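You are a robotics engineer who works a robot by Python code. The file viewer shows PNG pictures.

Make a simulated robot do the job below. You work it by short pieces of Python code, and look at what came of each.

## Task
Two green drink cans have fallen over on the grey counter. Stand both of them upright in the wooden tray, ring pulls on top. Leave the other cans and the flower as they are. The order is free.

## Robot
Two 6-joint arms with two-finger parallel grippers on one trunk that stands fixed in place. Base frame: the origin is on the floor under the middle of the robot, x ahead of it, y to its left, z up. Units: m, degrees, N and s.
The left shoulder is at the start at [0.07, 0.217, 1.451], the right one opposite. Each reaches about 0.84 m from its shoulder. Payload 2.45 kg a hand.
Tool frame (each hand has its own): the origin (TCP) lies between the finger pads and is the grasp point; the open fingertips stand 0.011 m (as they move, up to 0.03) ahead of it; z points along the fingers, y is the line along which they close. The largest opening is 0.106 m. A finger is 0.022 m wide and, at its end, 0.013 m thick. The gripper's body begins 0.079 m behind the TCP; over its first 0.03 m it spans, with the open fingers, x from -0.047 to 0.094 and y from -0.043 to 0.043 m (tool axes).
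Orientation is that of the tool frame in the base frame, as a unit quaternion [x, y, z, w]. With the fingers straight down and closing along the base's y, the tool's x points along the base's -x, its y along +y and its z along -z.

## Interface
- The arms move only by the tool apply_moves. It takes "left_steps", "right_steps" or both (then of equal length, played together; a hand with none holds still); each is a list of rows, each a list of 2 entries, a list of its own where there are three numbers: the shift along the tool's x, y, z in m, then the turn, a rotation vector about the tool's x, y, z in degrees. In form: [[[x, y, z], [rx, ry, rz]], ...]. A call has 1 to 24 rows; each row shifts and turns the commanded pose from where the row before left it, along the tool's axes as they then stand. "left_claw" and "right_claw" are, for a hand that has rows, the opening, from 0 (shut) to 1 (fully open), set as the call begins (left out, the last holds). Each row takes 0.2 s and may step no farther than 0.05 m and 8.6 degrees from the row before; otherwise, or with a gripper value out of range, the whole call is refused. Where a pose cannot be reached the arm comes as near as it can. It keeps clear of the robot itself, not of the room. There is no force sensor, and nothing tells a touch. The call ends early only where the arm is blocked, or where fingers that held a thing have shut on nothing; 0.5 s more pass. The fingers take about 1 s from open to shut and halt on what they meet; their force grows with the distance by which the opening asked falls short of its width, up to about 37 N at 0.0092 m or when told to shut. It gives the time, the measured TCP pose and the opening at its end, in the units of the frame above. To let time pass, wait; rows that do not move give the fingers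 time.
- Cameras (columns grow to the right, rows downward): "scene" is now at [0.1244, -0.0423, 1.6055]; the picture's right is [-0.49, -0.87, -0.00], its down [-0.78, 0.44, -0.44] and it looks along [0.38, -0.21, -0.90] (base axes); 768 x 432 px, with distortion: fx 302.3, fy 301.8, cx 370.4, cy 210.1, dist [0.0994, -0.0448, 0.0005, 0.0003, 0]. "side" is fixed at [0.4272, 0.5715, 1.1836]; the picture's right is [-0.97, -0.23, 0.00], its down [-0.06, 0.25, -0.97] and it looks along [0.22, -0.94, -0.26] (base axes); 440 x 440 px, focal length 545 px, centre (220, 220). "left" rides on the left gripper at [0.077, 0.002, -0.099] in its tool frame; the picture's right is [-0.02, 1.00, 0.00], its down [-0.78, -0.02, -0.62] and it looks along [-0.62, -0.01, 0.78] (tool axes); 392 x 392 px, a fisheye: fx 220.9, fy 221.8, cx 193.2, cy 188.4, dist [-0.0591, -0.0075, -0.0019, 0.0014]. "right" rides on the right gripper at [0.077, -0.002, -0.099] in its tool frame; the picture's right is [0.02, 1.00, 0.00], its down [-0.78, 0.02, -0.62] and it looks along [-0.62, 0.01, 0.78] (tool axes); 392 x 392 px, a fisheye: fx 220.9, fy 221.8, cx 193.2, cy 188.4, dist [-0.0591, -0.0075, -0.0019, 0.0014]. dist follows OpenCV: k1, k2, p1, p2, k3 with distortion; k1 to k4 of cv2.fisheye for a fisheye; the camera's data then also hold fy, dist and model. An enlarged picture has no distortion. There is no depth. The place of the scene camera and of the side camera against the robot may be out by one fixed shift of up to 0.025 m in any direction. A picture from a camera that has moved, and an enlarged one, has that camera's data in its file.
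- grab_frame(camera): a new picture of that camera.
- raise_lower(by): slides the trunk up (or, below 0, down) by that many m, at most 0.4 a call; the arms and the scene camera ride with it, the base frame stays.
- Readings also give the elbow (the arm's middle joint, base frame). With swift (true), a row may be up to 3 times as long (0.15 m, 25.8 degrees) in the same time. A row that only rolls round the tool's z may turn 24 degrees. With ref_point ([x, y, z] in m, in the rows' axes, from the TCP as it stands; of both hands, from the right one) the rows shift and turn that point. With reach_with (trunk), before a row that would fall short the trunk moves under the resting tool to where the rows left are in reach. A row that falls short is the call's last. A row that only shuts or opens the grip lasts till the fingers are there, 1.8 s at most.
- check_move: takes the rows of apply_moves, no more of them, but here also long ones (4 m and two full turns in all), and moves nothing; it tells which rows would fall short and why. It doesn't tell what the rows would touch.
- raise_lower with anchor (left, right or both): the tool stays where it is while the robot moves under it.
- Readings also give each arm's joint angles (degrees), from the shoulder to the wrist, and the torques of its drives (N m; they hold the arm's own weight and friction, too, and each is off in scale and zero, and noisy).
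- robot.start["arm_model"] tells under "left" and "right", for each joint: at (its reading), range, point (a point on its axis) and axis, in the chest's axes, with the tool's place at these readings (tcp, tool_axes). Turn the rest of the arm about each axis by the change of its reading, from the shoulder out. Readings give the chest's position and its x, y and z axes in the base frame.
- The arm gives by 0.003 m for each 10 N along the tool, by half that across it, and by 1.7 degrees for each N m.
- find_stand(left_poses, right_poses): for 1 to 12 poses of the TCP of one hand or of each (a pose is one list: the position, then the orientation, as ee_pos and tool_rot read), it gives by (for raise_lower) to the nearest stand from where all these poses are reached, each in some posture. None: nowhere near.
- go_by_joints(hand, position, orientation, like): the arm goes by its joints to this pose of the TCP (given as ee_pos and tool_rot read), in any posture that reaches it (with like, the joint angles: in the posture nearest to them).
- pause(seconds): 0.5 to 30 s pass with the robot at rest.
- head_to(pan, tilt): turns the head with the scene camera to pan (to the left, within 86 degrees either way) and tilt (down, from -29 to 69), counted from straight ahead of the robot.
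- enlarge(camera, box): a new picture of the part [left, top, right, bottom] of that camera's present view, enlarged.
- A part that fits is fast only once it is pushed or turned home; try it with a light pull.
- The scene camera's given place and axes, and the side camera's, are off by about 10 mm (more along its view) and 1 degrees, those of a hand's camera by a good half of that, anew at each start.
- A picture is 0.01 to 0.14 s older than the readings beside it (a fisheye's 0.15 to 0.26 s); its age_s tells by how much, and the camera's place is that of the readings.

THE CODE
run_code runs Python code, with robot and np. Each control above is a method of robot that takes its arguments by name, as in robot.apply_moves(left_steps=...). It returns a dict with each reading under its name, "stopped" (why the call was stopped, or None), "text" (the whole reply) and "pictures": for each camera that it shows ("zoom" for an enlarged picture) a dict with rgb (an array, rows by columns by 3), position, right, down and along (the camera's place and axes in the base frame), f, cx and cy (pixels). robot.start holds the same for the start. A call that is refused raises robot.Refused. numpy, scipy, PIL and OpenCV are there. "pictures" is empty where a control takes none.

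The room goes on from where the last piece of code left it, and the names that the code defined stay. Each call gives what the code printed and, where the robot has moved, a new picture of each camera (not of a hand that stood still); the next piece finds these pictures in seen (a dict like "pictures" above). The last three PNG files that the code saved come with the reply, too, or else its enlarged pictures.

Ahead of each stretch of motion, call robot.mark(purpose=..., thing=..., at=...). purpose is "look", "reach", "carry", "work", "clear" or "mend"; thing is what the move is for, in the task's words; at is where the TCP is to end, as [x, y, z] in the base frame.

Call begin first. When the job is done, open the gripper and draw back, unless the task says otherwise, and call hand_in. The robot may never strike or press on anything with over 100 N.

Request:
begin()

```text
The code runs in /workdir/runs/start0.
t: 0.0
left_ee_pos: [0.6277, 0.0082, 1.2262]
left_tool_rot: [-0.001, 1.0, 0.0, -0.001]
left_grip_width: 0.1062
left_joint angles: [62.3, -22.7, 0.0, 48.4, -11.1, -112.1, 16.2]
left_joint torques: [16.09, -2.9, 0.09, 9.32, -0.25, -0.04, -0.37]
left_elbow: [0.3295, 0.1, 1.3509]
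right_ee_pos: [0.3536, -0.493, 1.0146]
right_tool_rot: [0.001, 1.0, 0.0, -0.001]
right_grip_width: 0.106
right_joint angles: [-32.2, 82.8, 0.0, 99.2, 77.1, -59.3, 10.8]
right_joint torques: [6.86, 13.12, 0.88, 1.05, 0.01, -0.04, 0.11]
right_elbow: [0.0757, -0.5111, 1.4032]
trunk travel left (down, up): [-0.924, 0.016]
chest position: [0.0042, -0.0027, 1.4497]
chest axes: [[1.0, 0.0, -0.0029], [0.0, 1.0, 0.002], [0.0029, -0.002, 1.0]]
head pan, tilt: [-29.3, 63.8]
at 0 s; pictures: scene, right, left, side
```

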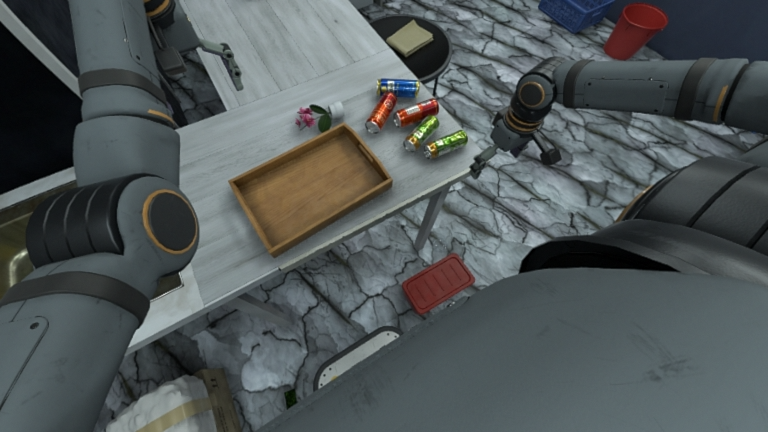

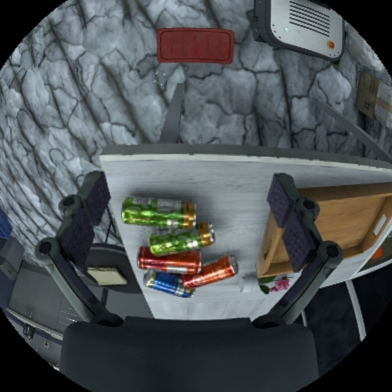

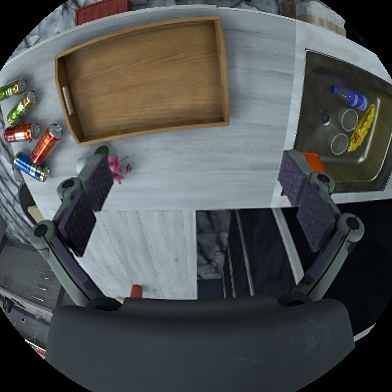

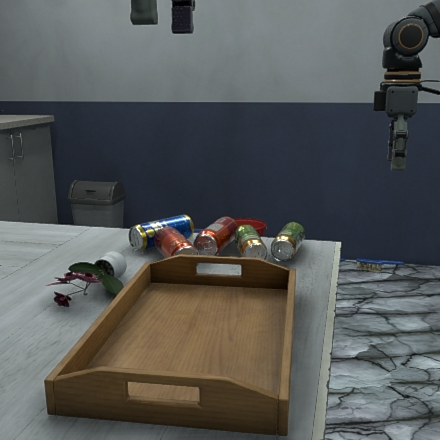

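```python
from PIL import Image
import json
S=robot.start
print(S.keys())
for k,v in S['pictures'].items():
    print(k,{a:(b if a!='rgb' else b.shape) for a,b in v.items()})
print(S['arm_model'])
z1=robot.enlarge(camera='scene',box=[360,65,480,175])
z2=robot.enlarge(camera='side',box=[200,190,320,290])
z3=robot.enlarge(camera='right',box=[110,180,240,310])
for i,z in enumerate([z1,z2,z3]):
    p=z['pictures']['zoom']
    print({a:(b if a!='rgb' else b.shape) for a,b in p.items()})
    Image.fromarray(p['rgb']).save(f'z{i}.png')
```

```text
dict_keys(['stopped', 'text', 't', 'left_ee_pos', 'left_tool_rot', 'left_grip_width', 'left_joint angles', 'left_joint torques', 'left_elbow', 'right_ee_pos', 'right_tool_rot', 'right_grip_width', 'right_joint angles', 'right_joint torques', 'right_elbow', 'trunk travel left (down, up)', 'chest position', 'chest axes', 'head pan, tilt', 'pictures', 'arm_model'])
scene {'position': array([ 0.1244, -0.0423,  1.6055]), 'right': array([-4.894e-01, -8.720e-01, -3.000e-04]), 'down': array([-0.7837,  0.44  , -0.4384]), 'along': array([ 0.3824, -0.2143, -0.8988]), 'f': 302.3, 'cx': 370.4, 'cy': 210.1, 'fy': 301.8, 'dist': array([ 0.0994, -0.0448,  0.0005,  0.0003,  0.    ]), 'model': 'radial', 'age_s': 0.113, 'rgb': (432, 768, 3)}
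right {'position': array([ 0.2761, -0.4944,  1.1136]), 'right': array([-1.930e-02,  9.998e-01, -6.000e-04]), 'down': array([0.7849, 0.0155, 0.6194]), 'along': array([ 0.6193,  0.0115, -0.7851]), 'f': 220.9, 'cx': 193.2, 'cy': 188.4, 'fy': 221.8, 'dist': array([-0.0591, -0.0075, -0.0019,  0.0014]), 'model': 'fisheye', 'age_s': 0.211, 'rgb': (392, 392, 3)}
left {'position': array([0.551 , 0.0097, 1.3255]), 'right': array([2.000e-02, 9.998e-01, 8.000e-04]), 'down': array([ 0.7846, -0.0161,  0.6199]), 'along': array([ 0.6197, -0.0118, -0.7848]), 'f': 220.9, 'cx': 193.2, 'cy': 188.4, 'fy': 221.8, 'dist': array([-0.0591, -0.0075, -0.0019,  0.0014]), 'model': 'fisheye', 'age_s': 0.213, 'rgb': (392, 392, 3)}
side {'position': array([0.4272, 0.5715, 1.1836]), 'right': array([-0.9732, -0.23  ,  0.    ]), 'down': array([-0.0592,  0.2507, -0.9663]), 'along': array([ 0.2222, -0.9404, -0.2576]), 'f': 545.4, 'cx': 220.0, 'cy': 220.0, 'age_s': 0.105, 'rgb': (440, 440, 3)}
{'left': {'at': [62.34, -22.68, 0.0, 48.39, -11.08, -112.11, 16.15], 'range': [[-66.0, 170.0], [-23.0, 147.0], [0.0, 0.0], [2.0, 144.0], [-164.0, 164.0], [-115.0, 55.0], [-172.0, 172.0]], 'point': [[0.0657, 0.1506, 0.0003], [0.0657, 0.2196, 0.0002], [0.1388, 0.1851, -0.0378], [0.323, 0.1047, -0.1001], [0.4237, 0.0697, -0.0876], [0.6185, 0.0138, -0.004], [0.6187, 0.0136, -0.059]], 'axis': [[0.0, -1.0, 0.002], [0.4616, 0.0018, 0.8871], [0.0, 0.0, 0.0], [-0.3421, -0.9223, 0.1799], [-0.8886, 0.2553, -0.3811], [-0.277, -0.9609, 0.0022], [-0.0043, 0.0036, 1.0]], 'slides': [False, False, False, False, False, False, False], 'tcp': [0.6194, 0.013, -0.221], 'tool_axes': [[-1.0, -0.0012, -0.0043], [-0.0012, 1.0, -0.0036], [0.0043, -0.0036, -1.0]]}, 'right': {'at': [-32.25, 82.76, 0.0, 99.21, 77.08, -59.28, 10.77], 'range': [[-66.0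, 170.0], [-23.0, 147.0], [0.0, 0.0], [2.0, 144.0], [-164.0, 164.0], [-115.0, 55.0], [-172.0, 172.0]], 'point': [[0.0657, -0.1447, 0.0009], [0.0657, -0.2137, 0.0011], [0.0598, -0.3023, -0.0083], [0.0709, -0.5091, -0.0458], [0.1603, -0.5218, -0.1037], [0.346, -0.4872, -0.215], [0.3463, -0.4874, -0.27]], 'axis': [[0.0, -1.0, 0.002], [-0.8473, 0.0011, 0.5311], [0.0, 0.0, 0.0], [0.5269, -0.1243, 0.8408], [0.8471, 0.1578, -0.5075], [0.1856, -0.9826, 0.0043], [0.0046, -0.0035, -1.0]], 'slides': [False, False, False, False, False, False, False], 'tcp': [0.347, -0.4879, -0.432], 'tool_axes': [[-1.0, 0.0012, -0.0046], [0.0012, 1.0, -0.0035], [0.0046, -0.0035, -1.0]]}}
{'position': array([ 0.1244, -0.0423,  1.6055]), 'right': array([-4.894e-01, -8.720e-01, -3.000e-04]), 'down': array([-0.7837,  0.44  , -0.4384]), 'along': array([ 0.3824, -0.2143, -0.8988]), 'f': 1219.7, 'cx': 186.7, 'cy': 575.1, 'age_s': 0.113, 'rgb': (435, 768, 3)}
{'position': array([0.4272, 0.5715, 1.1836]), 'right': array([-0.9732, -0.23  ,  0.    ]), 'down': array([-0.0592,  0.2507, -0.9663]), 'along': array([ 0.2222, -0.9404, -0.2576]), 'f': 1999.8, 'cx': 73.3, 'cy': 146.7, 'age_s': 0.105, 'rgb': (440, 440, 3)}
{'position': array([ 0.2761, -0.4944,  1.1136]), 'right': array([-1.930e-02,  9.998e-01, -6.000e-04]), 'down': array([0.7849, 0.0155, 0.6194]), 'along': array([ 0.6193,  0.0115, -0.7851]), 'f': 549.2, 'cx': 255.0, 'cy': 21.7, 'age_s': 0.211, 'rgb': (392, 392, 3)}
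at 0 s; pictures: z0.png, z1.png, z2.png
```

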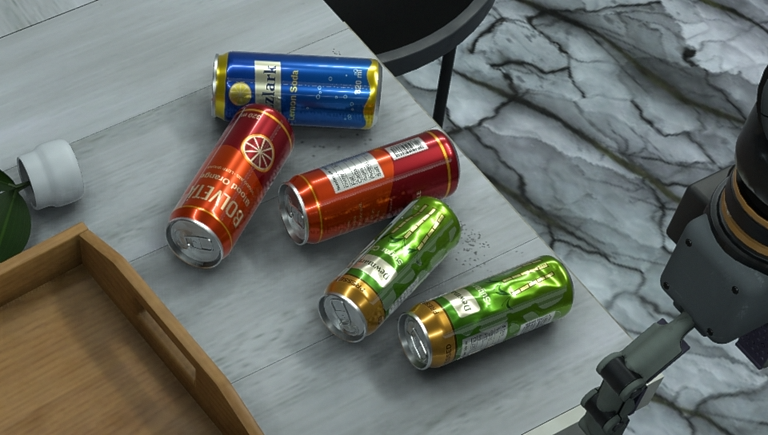

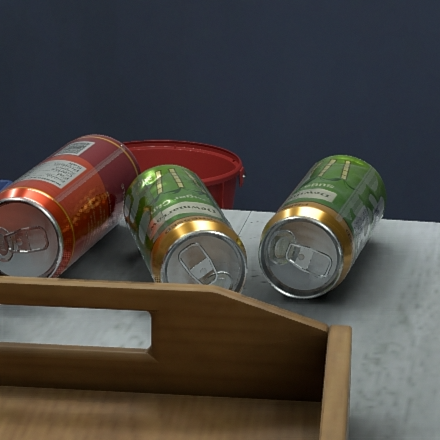

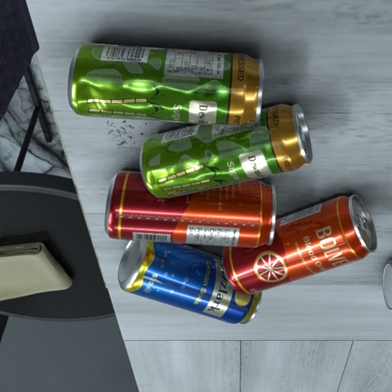

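```python
import cv2
from scipy.spatial.transform import Rotation as R
np.set_printoptions(precision=4,suppress=True)
def ray(p,u,v):
    f=p['f'];fy=p.get('fy',f)
    K=np.array([[f,0,p['cx']],[0,fy,p['cy']],[0,0,1.]])
    pt=np.array([[[u,v]]],float)
    if p.get('model')=='fisheye':
        x,y=cv2.fisheye.undistortPoints(pt,K,np.array(p['dist'],float))[0,0]
    elif p.get('model')=='radial':
        x,y=cv2.undistortPoints(pt,K,np.array(p['dist'],float))[0,0]
    else:
        x,y=(u-p['cx'])/f,(v-p['cy'])/fy
    d=x*np.array(p['right'])+y*np.array(p['down'])+np.array(p['along'])
    return np.array(p['position']),d/np.linalg.norm(d)
def proj(p,X):
    X=np.atleast_2d(X)-np.array(p['position'])
    c=np.stack([X@p['right'],X@p['down'],X@p['along']],1)
    f=p['f'];fy=p.get('fy',f)
    K=np.array([[f,0,p['cx']],[0,fy,p['cy']],[0,0,1.]])
    if p.get('model')=='fisheye':
        return cv2.fisheye.projectPoints(c[None],np.zeros(3),np.zeros(3),K,np.array(p['dist'],float))[0][0]
    d=np.array(p['dist'],float) if p.get('model')=='radial' else np.zeros(5)
    return cv2.projectPoints(c,np.zeros(3),np.zeros(3),K,d)[0][:,0]
def tri(*obs):
    A=np.zeros((3,3));b=np.zeros(3);rs=[]
    for p,u,v in obs:
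        o,d=ray(p,u,v);M=np.eye(3)-np.outer(d,d);A+=M;b+=M@o;rs.append((o,M))
    X=np.linalg.solve(A,b)
    return X,[round(float(np.linalg.norm(M@(X-o))),4) for o,M in rs]
def onz(p,u,v,z):
    o,d=ray(p,u,v);return o+d*(z-o[2])/d[2]
Zs,Zd,Zr=[z['pictures']['zoom'] for z in (z1,z2,z3)]
P=S['pictures']
print('A top',tri((Zs,413,341),(Zd,301,258),(Zr,263,91)))
print('B top',tri((Zs,341,318),(Zd,203,271),(Zr,304,133)))
print('red1 top',tri((Zs,292,213),(Zd,22,238),(Zr,275,208)))
print('A top',tri((Zs,413,341),(Zr,263,91)))
print('A top',tri((Zd,301,258),(Zr,263,91)))
print('table corner',tri((P['scene'],474,171),(P['right'],100,155),(P['side'],340,241)))
print('tray c1',tri((P['scene'],392,181),(P['left'],55,55),(P['side'],295,269)))
print('tray c2',tri((P['scene'],344,123),(P['left'],78,145),(P['side'],147,263)))
print('tray c3',tri((P['scene'],229,181),(P['left'],229,125),(P['side'],46,379)))
print('tray c4',tri((P['scene'],272,253),(P['left'],222,16),(P['side'],289,399)))
z4=robot.enlarge(camera='scene',box=[215,110,405,270])
z5=robot.enlarge(camera='scene',box=[395,110,475,165])
z6=robot.enlarge(camera='right',box=[115,185,225,270])
for i,z in enumerate([z4,z5,z6]):
    p=z['pictures']['zoom']
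    Image.fromarray(p['rgb']).resize((p['rgb'].shape[1]*(2 if i==2 else 1),p['rgb'].shape[0]*(2 if i==2 else 1)),Image.LANCZOS).save(f'z{i}.png')
```

```text
A top (array([ 0.5464, -0.4806,  0.8396]), [0.0066, 0.0002, 0.0064])
B top (array([ 0.5946, -0.4472,  0.8372]), [0.0082, 0.0023, 0.0062])
red1 top (array([ 0.6997, -0.4663,  0.8397]), [0.0053, 0.0052, 0.0029])
A top (array([ 0.546 , -0.4805,  0.8399]), [0.0065, 0.0065])
A top (array([ 0.5489, -0.4832,  0.841 ]), [0.0029, 0.0029])
table corner (array([ 0.4312, -0.6097,  0.8219]), [0.0346, 0.0294, 0.0072])
tray c1 (array([ 0.5051, -0.3238,  0.8527]), [0.008, 0.0071, 0.0058])
tray c2 (array([ 0.767 , -0.3012,  0.8522]), [0.0078, 0.0049, 0.0041])
tray c3 (array([0.7376, 0.0873, 0.8498]), [0.01, 0.0042, 0.0063])
tray c4 (array([0.4729, 0.0635, 0.8484]), [0.0098, 0.0104, 0.0051])
at 0 s; pictures: z0.png, z1.png, z2.png
```

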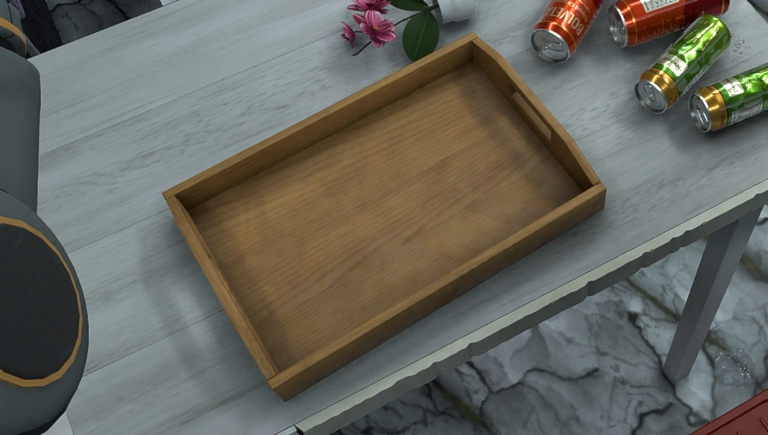

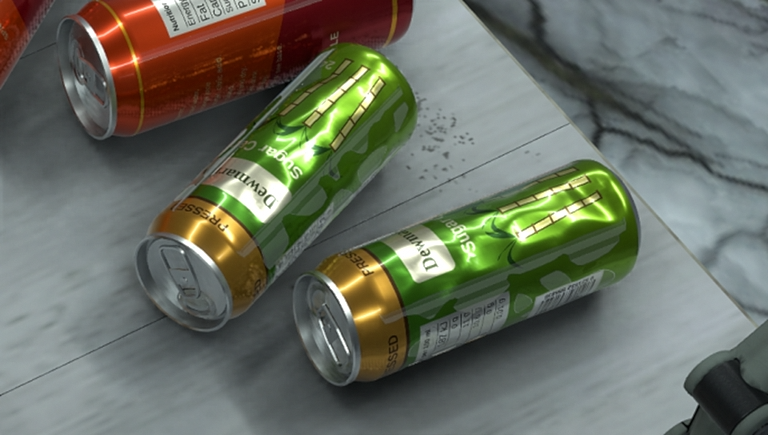

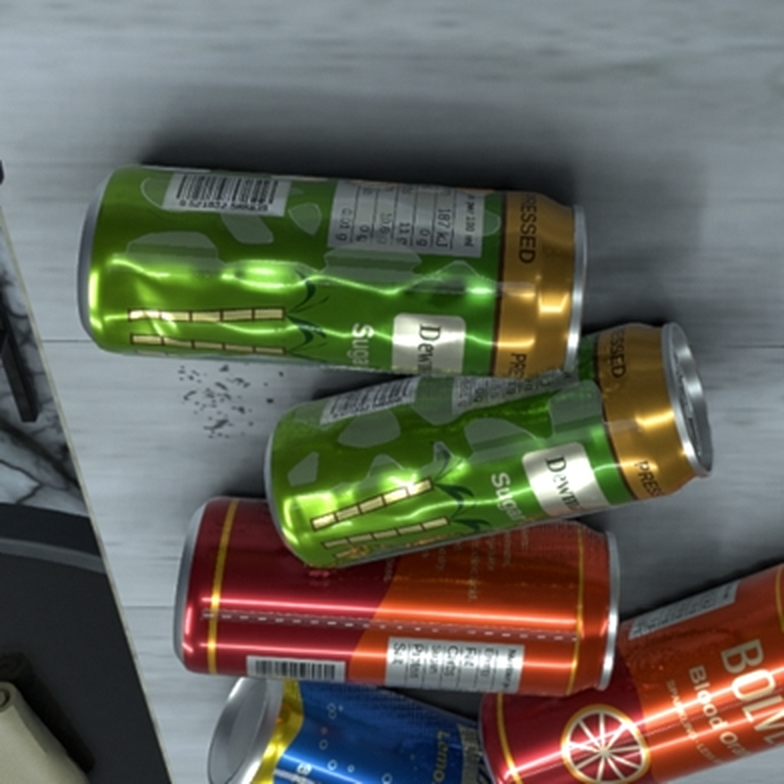

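```python
Zs2=z5['pictures']['zoom'];Zr2=z6['pictures']['zoom'];Zt=z4['pictures']['zoom']
z7=robot.enlarge(camera='left',box=[0,70,90,190]);Zl=z7['pictures']['zoom']
z8=robot.enlarge(camera='left',box=[45,5,245,155]);Zl2=z8['pictures']['zoom']
z9=robot.enlarge(camera='side',box=[228,205,312,275]);Zd2=z9['pictures']['zoom']
def sv(p,name,k=2):
    a=p['rgb'] if isinstance(p,dict) else p
    Image.fromarray(a).resize((int(a.shape[1]*k),int(a.shape[0]*k)),Image.LANCZOS).save(name)
sv(Zl,'z0.png');sv(Zl2,'z1.png');sv(Zd2,'z2.png')
AM=S['arm_model']
def fk(q,hand='right',chest=None,axes=None,full=False):
    m=AM[hand]
    chest=np.array(S['chest position'] if chest is None else chest); C=np.array(S['chest axes'] if axes is None else axes).T
    Rm=np.eye(3);t=np.zeros(3);pts=[]
    for i in range(7):
        p=np.array(m['point'][i]);a=np.array(m['axis'][i]);pts.append(C@(Rm@p+t)+chest)
        if np.linalg.norm(a)<.5: continue
        Ri=R.from_rotvec(a/np.linalg.norm(a)*np.radians(q[i]-m['at'][i])).as_matrix()
        t=t+Rm@(p-Ri@p);Rm=Rm@Ri
    pos=C@(Rm@np.array(m['tcp'])+t)+chest; Rt=C@Rm@np.array(m['tool_axes']).T
    return (pos,Rt,np.array(pts)) if full else (pos,Rt)
print(fk(S['right_joint angles'],full=True))
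```

```text
(array([ 0.3503, -0.4899,  1.0161]), array([[-1.    ,  0.0017,  0.0022],
       [ 0.0017,  1.    , -0.002 ],
       [-0.0022, -0.002 , -1.    ]]), array([[ 0.0699, -0.1474,  1.4501],
       [ 0.0699, -0.2164,  1.4502],
       [ 0.064 , -0.305 ,  1.4407],
       [ 0.0751, -0.5117,  1.4029],
       [ 0.1644, -0.5243,  1.3448],
       [ 0.3499, -0.4896,  1.2331],
       [ 0.35  , -0.4897,  1.1781]]))
at 0 s; pictures: z0.png, z1.png, z2.png
```

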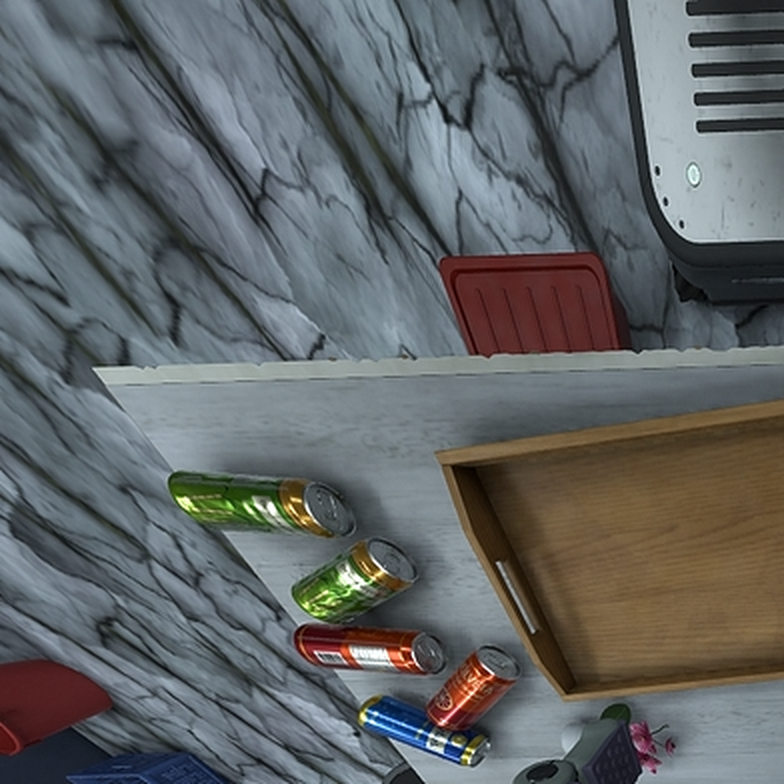

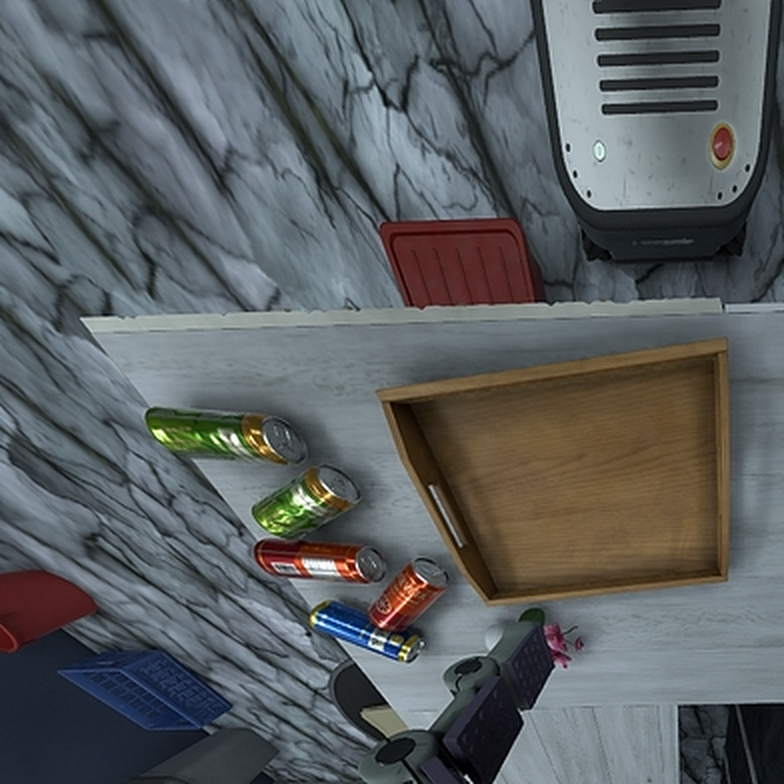

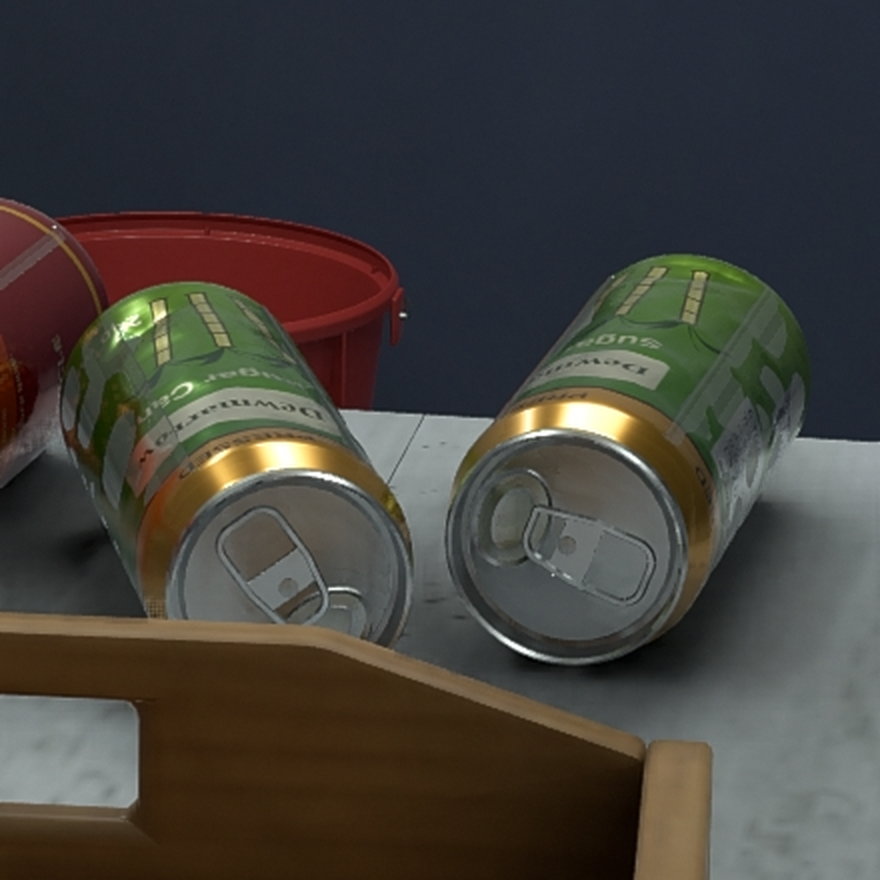

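```python
from scipy.optimize import least_squares
cams=['scene','side','left','right']
IM={'Zs':(Zs,'scene',1),'Zs2':(Zs2,'scene',1),'Zt':(Zt,'scene',1),'Zd':(Zd,'side',1),'Zd2':(Zd2,'side',2),'Zl':(Zl,'left',2),'Zl2':(Zl2,'left',2),'Zr':(Zr,'right',1),'Zr2':(Zr2,'right',2),'Pr':(P['right'],'right',1),'Pd':(P['side'],'side',1),'Ps':(P['scene'],'scene',1)}
pts={'At':[('Zs2',326,330),('Zd2',567,547),('Zl',328,510),('Zr2',580,290)],
'Bt':[('Zs2',183,284),('Zd2',290,585),('Zl',392,561),('Zr2',688,400)],
'Rt':[('Zs2',86,77),('Zl',428,654),('Zr2',613,607)],
'seam':[('Zs2',571,124),('Zd2',424,414),('Zr2',60,341)],
'c1':[('Zl',436,451),('Zt',606,186),('Zd2',710,743)],
'c2':[('Zl',563,700),('Zt',473,33),('Pr',257,278)],
'c3':[('Zl2',728,581),('Zt',163,193),('Pd',45,379)],
'c4':[('Zl2',727,338),('Zt',276,390),('Pd',289,400)],
'tc':[('Zl',92,368),('Pr',100,155),('Pd',341,241)],
'f2':[('Zt',473,61),('Zl2',497,595),('Pd',152,282)],
'f1':[('Zl',476,467),('Pd',287,289)],
}
sil={'A':[('Zs2',420,218),('Zs2',560,165),('Zs2',420,365),('Zs2',610,286),('Zr2',150,165),('Zr2',510,190),('Zr2',130,355),('Zr2',490,377),('Zl',190,472),('Zl',290,478),('Zl',200,523),('Zl',290,535),('Zd2',600,295),('Zd2',500,410),('Zd2',790,450),('Zd2',720,560)],
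'B':[('Zs2',300,72),('Zs2',190,181),('Zs2',400,153),('Zs2',280,277),('Zr2',340,567),('Zr2',610,508),('Zl',305,579),('Zl',350,548),('Zl',345,620),('Zl',385,598),('Zd2',285,335),('Zd2',360,445),('Zd2',75,465),('Zd2',130,590)],
'R':[('Zs',320,167),('Zs',420,133),('Zs',330,238),('Zs',385,219),('Zr2',230,676),('Zr2',560,694),('Zr2',230,497),('Zl',320,625),('Zl',400,627),('Zl',320,670),('Zl',400,674)]}
bot={'A':[('Zr2',78,260),('Zs2',640,220),('Zl',168,487)],'B':[('Zr2',265,470),('Zs2',400,68),('Zl',294,605)],'R':[('Zr2',174,600),('Zs',458,160),('Zl',294,643)]}
def adj(p,e):
    q=dict(p);Rm=R.from_rotvec(e[3:]).as_matrix()
    q['position']=np.array(p['position'])+e[:3]
    for k in('right','down','along'):q[k]=Rm@np.array(p[k])
    return q
names=list(pts)
def unpack(x):
    E={c:x[6*i:6*i+6] for i,c in enumerate(cams)}
    X={n:x[24+3*i:27+3*i] for i,n in enumerate(names)}
    k=24+3*len(names)
    return E,X,x[k:k+3],x[k+3:k+5],x[k+5]
def res(x):
    E,X,yaw,rad,zt=unpack(x);r=[]
    for c in cams:
        s=1 if c in('scene','side') else .5
        r+=list(E[c][:3]/(0.01*s))+list(E[c][3:]/np.radians(.8*s))
    def rr(im,u,v):
        p,c,k=IM[im];return ray(adj(p,E[c]),u/k,v/k)
    for n in names:
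        for ob in pts[n]:
            o,d=rr(*ob);r+=list(np.cross(X[n]-o,d)/(0.003 if ob[0][0]=='P' else 0.0012))
    for i,n in enumerate('ABR'):
        a=np.array([np.cos(yaw[i]),np.sin(yaw[i]),0]);rd=rad[0 if n!='R' else 1]
        for ob in sil[n]:
            o,d=rr(*ob);nn=np.cross(a,d);nn/=np.linalg.norm(nn)
            r.append((abs((X[n+'t']-o)@nn)-rd)/0.0008)
        r.append((X[n+'t'][2]-rd-zt)/0.0005)
    r+=[(X['seam'][2]-zt)/.0005,(X['tc'][2]-zt)/.001,(X['f1'][2]-X['f2'][2])/.0005]+[(X[c][2]-X['c1'][2])/.0005 for c in('c2','c3','c4')]
    return np.array(r)
x0=np.r_[np.zeros(24),np.concatenate([tri(*[(IM[i][0],u/IM[i][2],v/IM[i][2]) for i,u,v in pts[n]])[0] for n in names]),np.radians([84,110,88]),.028,.028,.81]
sol=least_squares(res,x0,loss='soft_l1')
E,X,yaw,rad,zt=unpack(sol.x)
print(sol.cost,np.abs(sol.fun).max());print({c:(e[:3],np.degrees(e[3:])) for c,e in E.items()});print(X,np.degrees(yaw),rad,zt)
def circ(c,a,r,n=40):
    a=a/np.linalg.norm(a);u=np.cross(a,[0,0,1.]) if abs(a[2])<.9 else np.cross(a,[1.,0,0]);u/=np.linalg.norm(u);v=np.cross(a,u)
    t=np.linspace(0,2*np.pi,n)[:,None];return c+r*(np.cos(t)*u+np.sin(t)*v)
def overlay(p,curves,name,k=2):
    im=cv2.resize(p['rgb'],None,fx=k,fy=k,interpolation=cv2.INTER_CUBIC).copy()
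    for c in curves:
        cv2.polylines(im,[np.round(proj(p,c)*k*8).astype(np.int32)],False,(255,0,255),1,cv2.LINE_AA,3)
    Image.fromarray(im).save(name)
def cancurves(top,a,r,L):
    return [circ(top,a,r*.88),circ(top-a*.014,a,r),circ(top-a*(L-.007),a,r),circ(top-a*L,a,r*.8)]
cv=[]
for i,n in enumerate('ABR'):
    a=np.array([np.cos(yaw[i]),np.sin(yaw[i]),0]);cv+=cancurves(X[n+'t'],a,rad[0 if n!='R' else 1],0.14 if n!='R' else .148)
overlay(adj(Zs2,E['scene']),cv,'z0.png',1.5);overlay(adj(Zr2,E['right']),cv,'z1.png');overlay(adj(Zl,E['left']),cv,'z2.png')
```

```text
45.234734427471935 6.594687505203917
{'scene': (array([ 0.0045,  0.0032, -0.0016]), array([ 0.1236, -0.7229, -0.1356])), 'side': (array([ 0.0009, -0.004 , -0.0095]), array([ 0.1261, -0.3322,  0.5559])), 'left': (array([ 0.004 , -0.0032, -0.0003]), array([0.3321, 0.3458, 0.2167])), 'right': (array([-0.009 ,  0.0035,  0.0028]), array([ 0.1213, -0.1325,  0.0991]))}
{'At': array([ 0.5595, -0.4801,  0.8297]), 'Bt': array([ 0.6076, -0.4445,  0.8294]), 'Rt': array([ 0.715 , -0.4645,  0.8324]), 'seam': array([ 0.6125, -0.646 ,  0.8036]), 'c1': array([ 0.5159, -0.3254,  0.8482]), 'c2': array([ 0.7794, -0.3012,  0.8482]), 'c3': array([0.746 , 0.0917, 0.8482]), 'c4': array([0.4799, 0.0667, 0.8481]), 'tc': array([ 0.4473, -0.6483,  0.8034]), 'f2': array([ 0.7725, -0.2938,  0.815 ]), 'f1': array([ 0.526 , -0.3117,  0.815 ])} [ 85.3698 110.4403  85.3688] [0.0261 0.0288] 0.803537806859897
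at 0 s; pictures: z0.png, z1.png, z2.png
```

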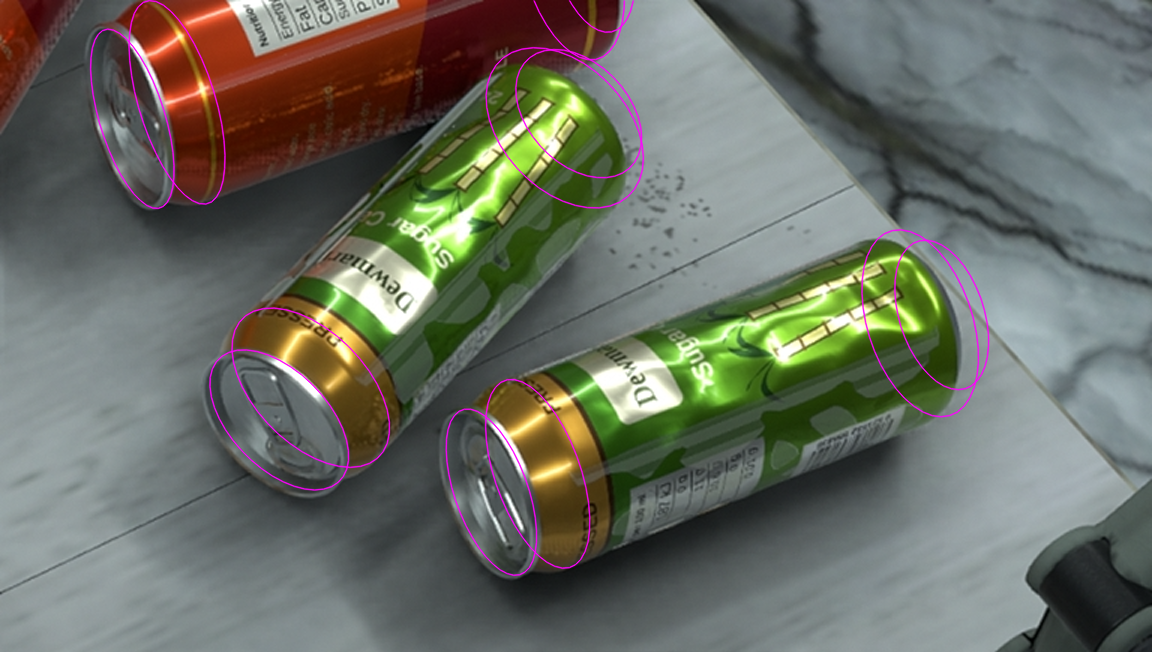

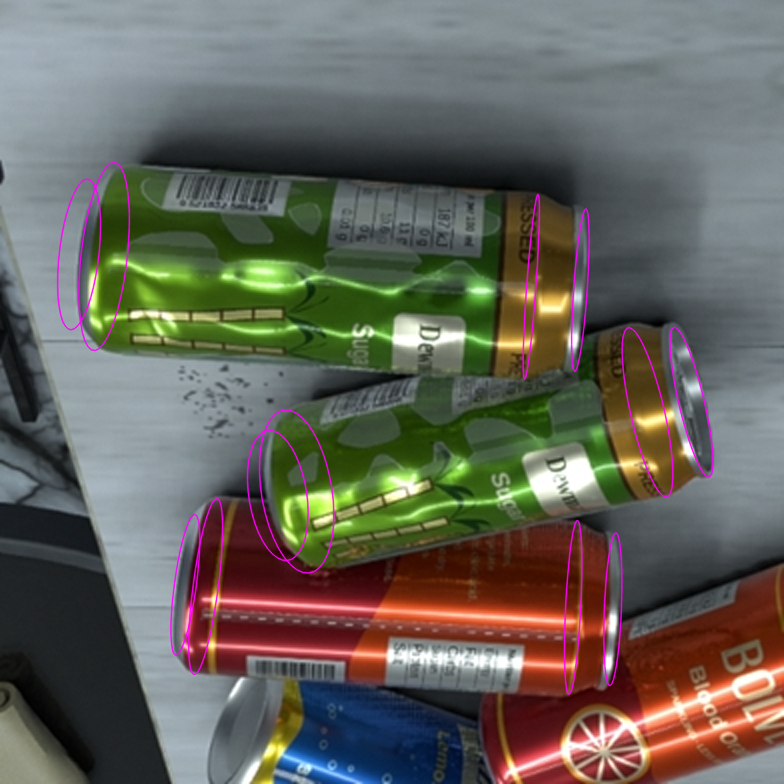

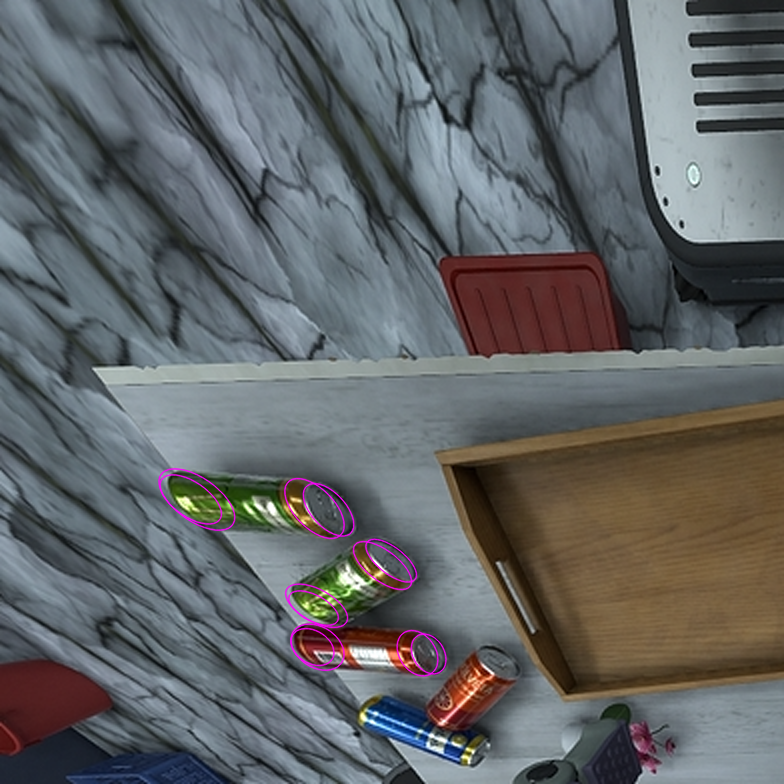

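```python
g1=robot.enlarge(camera='side',box=[300,0,440,180])['pictures']['zoom']
g2=robot.enlarge(camera='scene',box=[455,55,585,190])['pictures']['zoom']
sv(g1,'z0.png');sv(g2,'z1.png',1.5);sv(P['right'],'z2.png',2.5)
def ik(pos,Rt,q0,dz=0,hand='right'):
    rg=np.array(AM[hand]['range']);idx=[0,1,3,4,5,6]
    ch=np.array(S['chest position'])+[0,0,dz]
    def f(x):
        q=np.zeros(7);q[idx]=x;p,Rr=fk(q,hand,ch)
        return np.r_[(p-pos)*1000,np.degrees(R.from_matrix(Rr@Rt.T).as_rotvec())*3]
    s=least_squares(f,np.clip(np.array(q0,float)[idx],rg[idx,0]+.01,rg[idx,1]-.01),bounds=(rg[idx,0],rg[idx,1]))
    q=np.zeros(7);q[idx]=s.x;return q,np.linalg.norm(s.fun)
up=np.array([0,0,1.])
def hdir(deg):return np.array([np.cos(np.radians(deg)),np.sin(np.radians(deg)),0])
def Rgrasp(yawdeg,a):
    ax=hdir(yawdeg);a=np.radians(a)
    z=-up*np.cos(a)-ax*np.sin(a);x=ax*np.cos(a)-up*np.sin(a)
    return np.stack([x,np.cross(z,x),z],1)
def Rplace(phi,a):
    h=hdir(phi);a=np.radians(a)
    z=h*np.cos(a)-up*np.sin(a);x=up*np.cos(a)+h*np.sin(a)
    return np.stack([x,np.cross(z,x),z],1)
np.set_printoptions(precision=3,suppress=True,linewidth=150)
for dz in(-.18,-.22,-.26):
    print('dz',dz)
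    q=S['right_joint angles']
    for n,yw,d in(('A',85.4,.06),('B',110.4,.052)):
        qg,e=ik(X[n+'t']-d*hdir(yw),Rgrasp(yw,20),q,dz);print(n,qg.round(0),round(e,1))
    for pl in([.60,-.19,.89],[.69,-.18,.89],[.62,-.12,.89]):
        for phi in(30,50,70,90):
            qp,e=ik(np.array(pl),Rplace(phi,20),qg,dz);print(pl,phi,qp.round(0),round(e,1),fk(qp,chest=np.array(S['chest position'])+[0,0,dz],full=True)[2][3])
```

```text
dz -0.18
A [ 40.  27.   0.  43.   1. -81.  77.] 0.0
B [ 51.  20.   0.  28.  -4. -68.  56.] 0.0
[0.6, -0.19, 0.89] 30 [  0.  14.   0.  92.  65. -36. 124.] 0.0 [ 0.1   -0.288  0.981]
[0.6, -0.19, 0.89] 50 [ 51.  17.   0.   2.  97. -80.  60.] 65.6 [ 0.311 -0.302  1.114]
[0.6, -0.19, 0.89] 70 [ 55.  17.   0.   2.  84. -87.  61.] 27.5 [ 0.321 -0.303  1.133]
[0.6, -0.19, 0.89] 90 [ 54.  16.   0.  11.  75. -95.  62.] 8.9 [ 0.319 -0.3    1.127]
[0.69, -0.18, 0.89] 30 [ 19.   9.   0.  70.  66. -37. 116.] 0.0 [ 0.192 -0.261  1.001]
[0.69, -0.18, 0.89] 50 [ 32.  13.   0.  49.  83. -58.  93.] 0.0 [ 0.249 -0.283  1.04 ]
[0.69, -0.18, 0.89] 70 [ 55.  14.   0.  11.  81. -73.  70.] 16.3 [ 0.324 -0.286  1.129]
[0.69, -0.18, 0.89] 90 [ 58.  13.   0.  11.  73. -81.  66.] 55.1 [ 0.331 -0.286  1.141]
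[0.62, -0.12, 0.89] 30 [  4.   1.   0.  89.  51. -38. 125.] 0.0 [ 0.12  -0.221  0.975]
[0.62, -0.12, 0.89] 50 [ 52.  10.   0.   2.  96. -73.  61.] 65.8 [ 0.321 -0.266  1.115]
[0.62, -0.12, 0.89] 70 [ 57.  10.   0.   2.  83. -80.  63.] 27.6 [ 0.331 -0.269  1.133]
[0.62, -0.12, 0.89] 90 [ 55.  10.   0.  11.  73. -89.  65.] 9.7 [ 0.328 -0.267  1.127]
dz -0.22
A [ 38.  29.   0.  51.   3. -89.  77.] 0.0
B [ 47.  22.   0.  41.  -2. -78.  55.] 0.0
[0.6, -0.19, 0.89] 30 [  0.  16.   0.  99.  59. -39. 134.] 0.0 [ 0.1   -0.297  0.944]
[0.6, -0.19, 0.89] 50 [ 10.  21.   0.  85.  83. -57. 111.] 0.0 [ 0.146 -0.326  0.962]
[0.6, -0.19, 0.89] 70 [ 25.  21.   0.  64.  88. -80.  94.] 0.0 [ 0.213 -0.322  0.99 ]
[0.6, -0.19, 0.89] 90 [ 62.  17.   0.   2.  72. -98.  61.] 1.2 [ 0.336 -0.302  1.124]
[0.69, -0.18, 0.89] 30 [ 18.   9.   0.  77.  59. -41. 126.] 0.0 [ 0.19  -0.266  0.961]
[0.69, -0.18, 0.89] 50 [ 30.  14.   0.  59.  79. -59. 102.] 0.0 [ 0.24  -0.289  0.995]
[0.69, -0.18, 0.89] 70 [ 58.  14.   0.  11.  80. -78.  73.] 4.9 [ 0.331 -0.29   1.104]
[0.69, -0.18, 0.89] 90 [ 61.  14.   0.  11.  73. -85.  69.] 44.9 [ 0.337 -0.288  1.116]
[0.62, -0.12, 0.89] 30 [  4.   1.   0.  96.  45. -42. 133.] 0.0 [ 0.121 -0.222  0.935]
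[0.62, -0.12, 0.89] 50 [ 13.  10.   0.  84.  70. -57. 114.] 0.0 [ 0.166 -0.266  0.951]
[0.62, -0.12, 0.89] 70 [ 27.  12.   0.  64.  79. -77.  97.] 0.0 [ 0.229 -0.277  0.984]
[0.62, -0.12, 0.89] 90 [ 53.  10.   0.  21.  74. -94.  72.] 0.0 [ 0.322 -0.269  1.077]
dz -0.26
A [ 39.  30.   0.  57.   4. -95.  76.] 0.0
B [ 47.  23.   0.  48.  -1. -85.  54.] 0.0
[0.6, -0.19, 0.89] 30 [  1.  18.   0. 105.  55. -43. 143.] 0.0 [ 0.105 -0.308  0.908]
[0.6, -0.19, 0.89] 50 [ 10.  24.   0.  91.  81. -58. 118.] 0.0 [ 0.147 -0.337  0.928]
[0.6, -0.19, 0.89] 70 [ 24.  23.   0.  71.  89. -80. 101.] 0.0 [ 0.211 -0.331  0.952]
[0.6, -0.19, 0.89] 90 [  45.   18.    0.   40.   82. -102.   82.] 0.0 [ 0.291 -0.31   1.012]
[0.69, -0.18, 0.89] 30 [ 19.  10.   0.  84.  54. -45. 134.] 0.0 [ 0.193 -0.27   0.923]
[0.69, -0.18, 0.89] 50 [ 30.  15.   0.  66.  76. -61. 110.] 0.0 [ 0.238 -0.295  0.955]
[0.69, -0.18, 0.89] 70 [ 52.  15.   0.  29.  80. -81.  85.] 0.0 [ 0.314 -0.294  1.036]
[0.69, -0.18, 0.89] 90 [ 64.  14.   0.  11.  72. -89.  72.] 36.1 [ 0.342 -0.291  1.091]
[0.62, -0.12, 0.89] 30 [  5.   1.   0. 102.  41. -47. 140.] 0.0 [ 0.127 -0.223  0.897]
[0.62, -0.12, 0.89] 50 [ 14.  11.   0.  90.  67. -60. 121.] 0.0 [ 0.169 -0.271  0.913]
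[0.62, -0.12, 0.89] 70 [ 27.  13.   0.  71.  79. -78. 104.] 0.0 [ 0.228 -0.282  0.945]
[0.62, -0.12, 0.89] 90 [ 47.  11.   0.  39.  77. -97.  84.] 0.0 [ 0.304 -0.273  1.013]
at 0 s; pictures: z0.png, z1.png, z2.png
```

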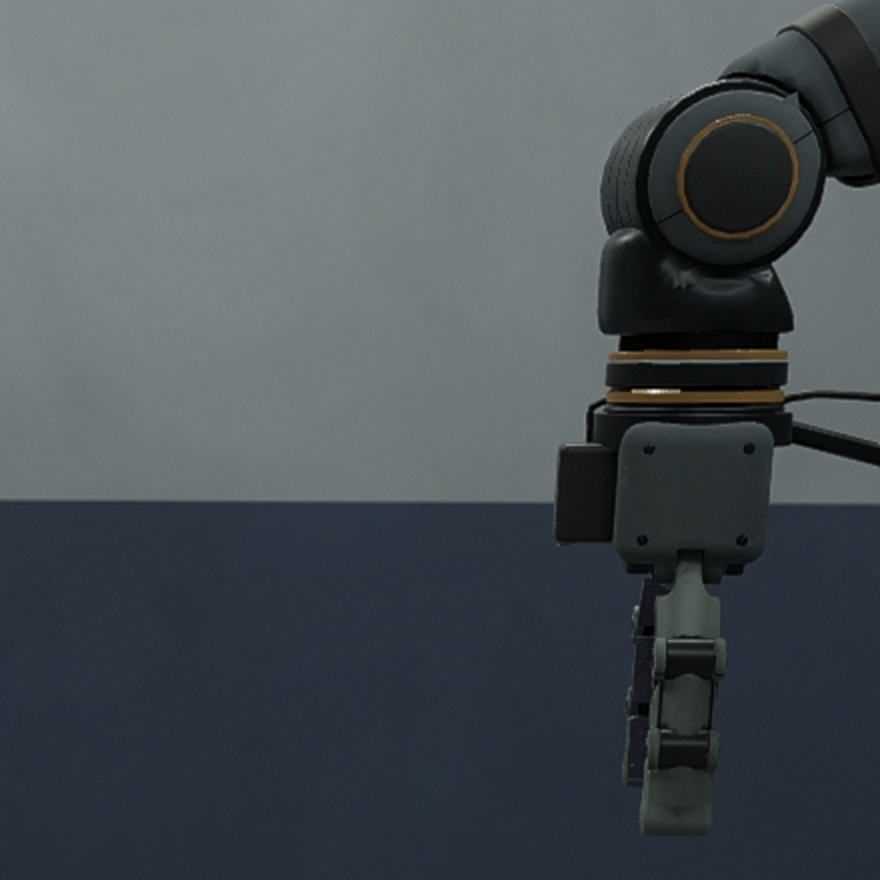

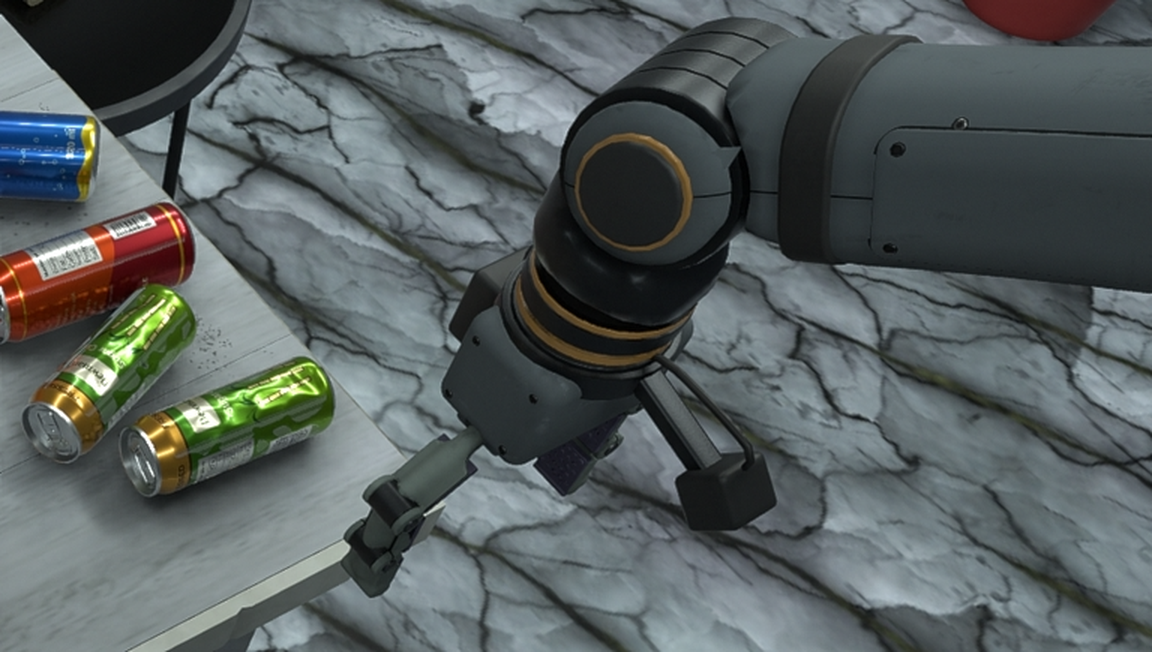

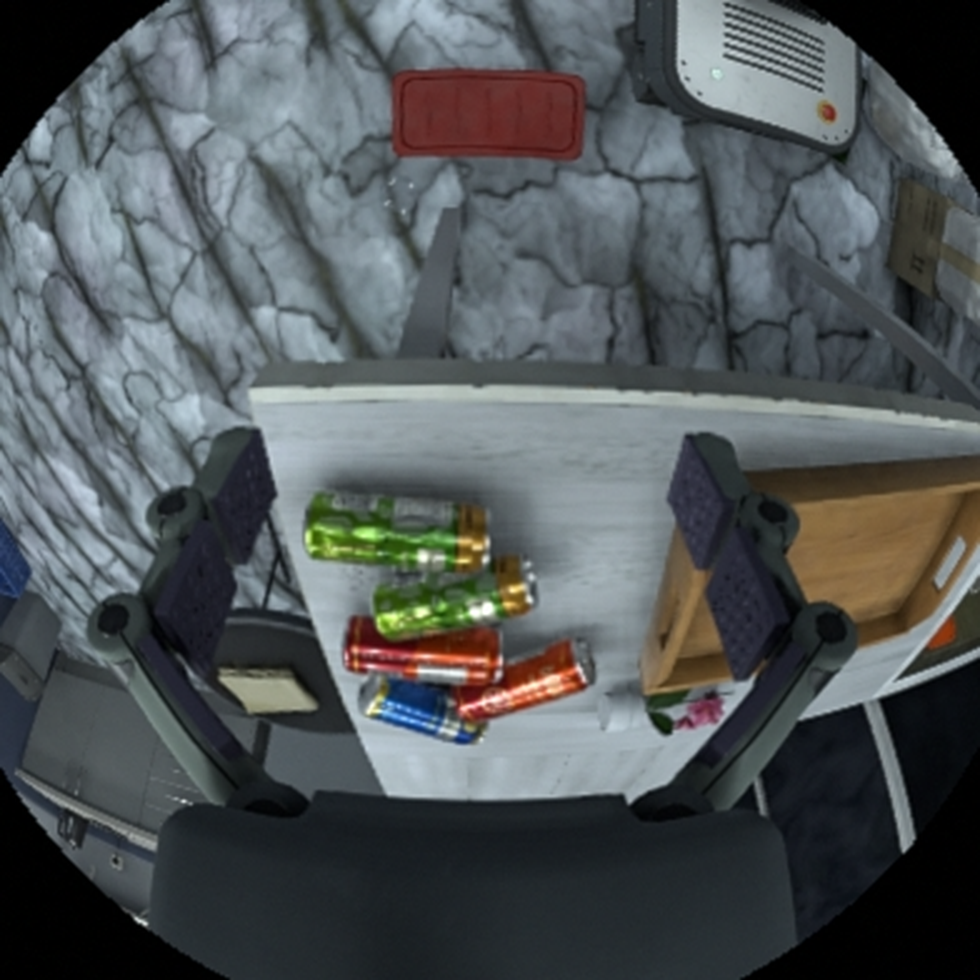

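```python
def tool_pt(p,st,u,v,x=0.011):
    Rt=R.from_quat(st['right_tool_rot']).as_matrix();t=np.array(st['right_ee_pos'])
    o,d=ray(p,u,v);o=Rt.T@(o-t);d=Rt.T@d
    return o+d*(x-o[0])/d[0]
for n,(u,v) in {'Rtip_in':(693,433),'Rtip_out':(722,440),'Rpad_base':(741,500),'Rk1':(772,512),'Rk1out':(798,520),'Rk2':(832,627),'Rk2out':(857,635),'Ltip_in':(258,428),'Ltip_out':(222,436),'Lk1':(172,503),'Lk1out':(147,512),'Lk2':(112,618),'Lk2out':(88,625)}.items():
    print(n,tool_pt(P['right'],S,u/2.5,v/2.5))
def segdist(p,top,ax,L):
    s=np.clip((top-p)@ax,0,L);return np.linalg.norm((p-(top-s*ax))[:2])
aA,aB,aR=[hdir(np.degrees(y)) for y in yaw]
for d in(.04,.05,.06,.067,.075,.085):
    pa=X['At']-d*aA;pb=X['Bt']-d*aB
    print(d,'A-B gap',round(segdist(pa,X['Bt'],aB,.134)-.053,4),'B-red gap',round(segdist(pb,X['Rt'],aR,.147)-.0555,4))
print('red2',tri((adj(Zs,E['scene']),194,243),(adj(Zl,E['left']),498/2,664/2)))
```

```text
Rtip_in [0.011 0.048 0.001]
Rtip_out [ 0.011  0.055 -0.002]
Rpad_base [ 0.011  0.052 -0.023]
Rk1 [ 0.011  0.058 -0.026]
Rk1out [ 0.011  0.064 -0.029]
Rk2 [ 0.011  0.06  -0.056]
Rk2out [ 0.011  0.065 -0.059]
Ltip_in [ 0.011 -0.052 -0.   ]
Ltip_out [ 0.011 -0.06  -0.003]
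Lk1 [ 0.011 -0.063 -0.027]
Lk1out [ 0.011 -0.068 -0.03 ]
Lk2 [ 0.011 -0.064 -0.057]
Lk2out [ 0.011 -0.069 -0.059]
0.04 A-B gap 0.0215 B-red gap 0.0363
0.05 A-B gap 0.0257 B-red gap 0.032
0.06 A-B gap 0.0299 B-red gap 0.0278
0.067 A-B gap 0.0329 B-red gap 0.0248
0.075 A-B gap 0.0363 B-red gap 0.0214
0.085 A-B gap 0.0405 B-red gap 0.0172
red2 (array([ 0.73 , -0.378,  0.833]), [0.0005, 0.0005])
at 0 s; pictures: none, as the robot has not moved
```

```python
from scipy.spatial.transform import Slerp
from scipy.interpolate import CubicSpline
np.set_printoptions(precision=4,suppress=True,linewidth=150)
def pose(st):return np.array(st['right_ee_pos']),R.from_quat(st['right_tool_rot']).as_matrix()
def rows_from(p0,R0,poses):
    rows=[]
    for p,Rm in poses:
        rows.append([list(map(float,R0.T@(p-p0))),list(map(float,np.degrees(R.from_matrix(R0.T@Rm).as_rotvec())))]);p0,R0=p,Rm
    return rows
def bez(ps,t):
    ps=[np.array(p,float) for p in ps]
    while len(ps)>1:ps=[(1-t)*a+t*b for a,b in zip(ps[:-1],ps[1:])]
    return ps[0]
def ease(t,k=.6):
    t=np.clip(t,0,1);return (1-k)*t+k*(3*t*t-2*t**3)
def path(ps,R0,R1,n,r0=0,r1=1,k=.6):
    sl=Slerp([0,1],R.from_matrix([R0,R1]))
    return [(bez(ps,ease(i/n,k)),sl(ease((i/n-r0)/(r1-r0),.4)).as_matrix()) for i in range(1,n+1)]
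def lim(rows):return max(np.linalg.norm(r[0]) for r in rows),max(np.linalg.norm(r[1]) for r in rows)
def show(st):
    print({k:st[k] for k in('stopped','t','right_ee_pos','right_tool_rot','right_grip_width','right_joint angles','right_joint torques','left_ee_pos','chest position')})
TILT=25
RgA=Rgrasp(85.4,TILT)
gA=X['At']-0.067*aA-0.009*RgA[:,2]
preA=gA+[0,0.008,0.075]
print(gA,preA,ik(*pose(S),S['right_joint angles'],-.2))
robot.mark(purpose='reach',thing='near green can',at=list(map(float,preA)))
st=robot.raise_lower(by=-0.2,anchor='right');show(st)
p0,R0=pose(st)
rows=rows_from(p0,R0,path([p0,[preA[0]-.02,preA[1],p0[2]-.01],preA],R0,RgA,14))
print(lim(rows));print(robot.check_move(right_steps=rows)['text'])
```

```text
[ 0.5544 -0.5431  0.8379] [ 0.5544 -0.5351  0.9129] (array([ -3.9728,  89.9926,   0.    ,  99.9456,  90.3313, -97.1224,  10.1136]), np.float64(42.09480494563316))
{'stopped': None, 't': 1.3, 'right_ee_pos': [0.3531, -0.491, 1.0143], 'right_tool_rot': [0.001, 1.0, 0.001, 0.0], 'right_grip_width': 0.106, 'right_joint angles': [-37.0, 89.4, 0.0, 99.6, 82.2, -53.5, 12.1], 'right_joint torques': [7.97, 11.5, 0.72, -0.39, -0.09, -0.01, 0.1], 'left_ee_pos': [0.6263, 0.0076, 1.2218], 'chest position': [0.0044, -0.0032, 1.4464]}
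(np.float64(0.02438613037512786), np.float64(8.285714414553032))
right hand would fall short: row 13, 14 (row 13: the arm is stretched; short by 0.004 m and 2.0 degrees; the last pose is in reach with the trunk moved by -0.15 m; with reach_with the robot looks for a place from which the rows are in reach)
at 1 s; pictures: scene, left, side
```

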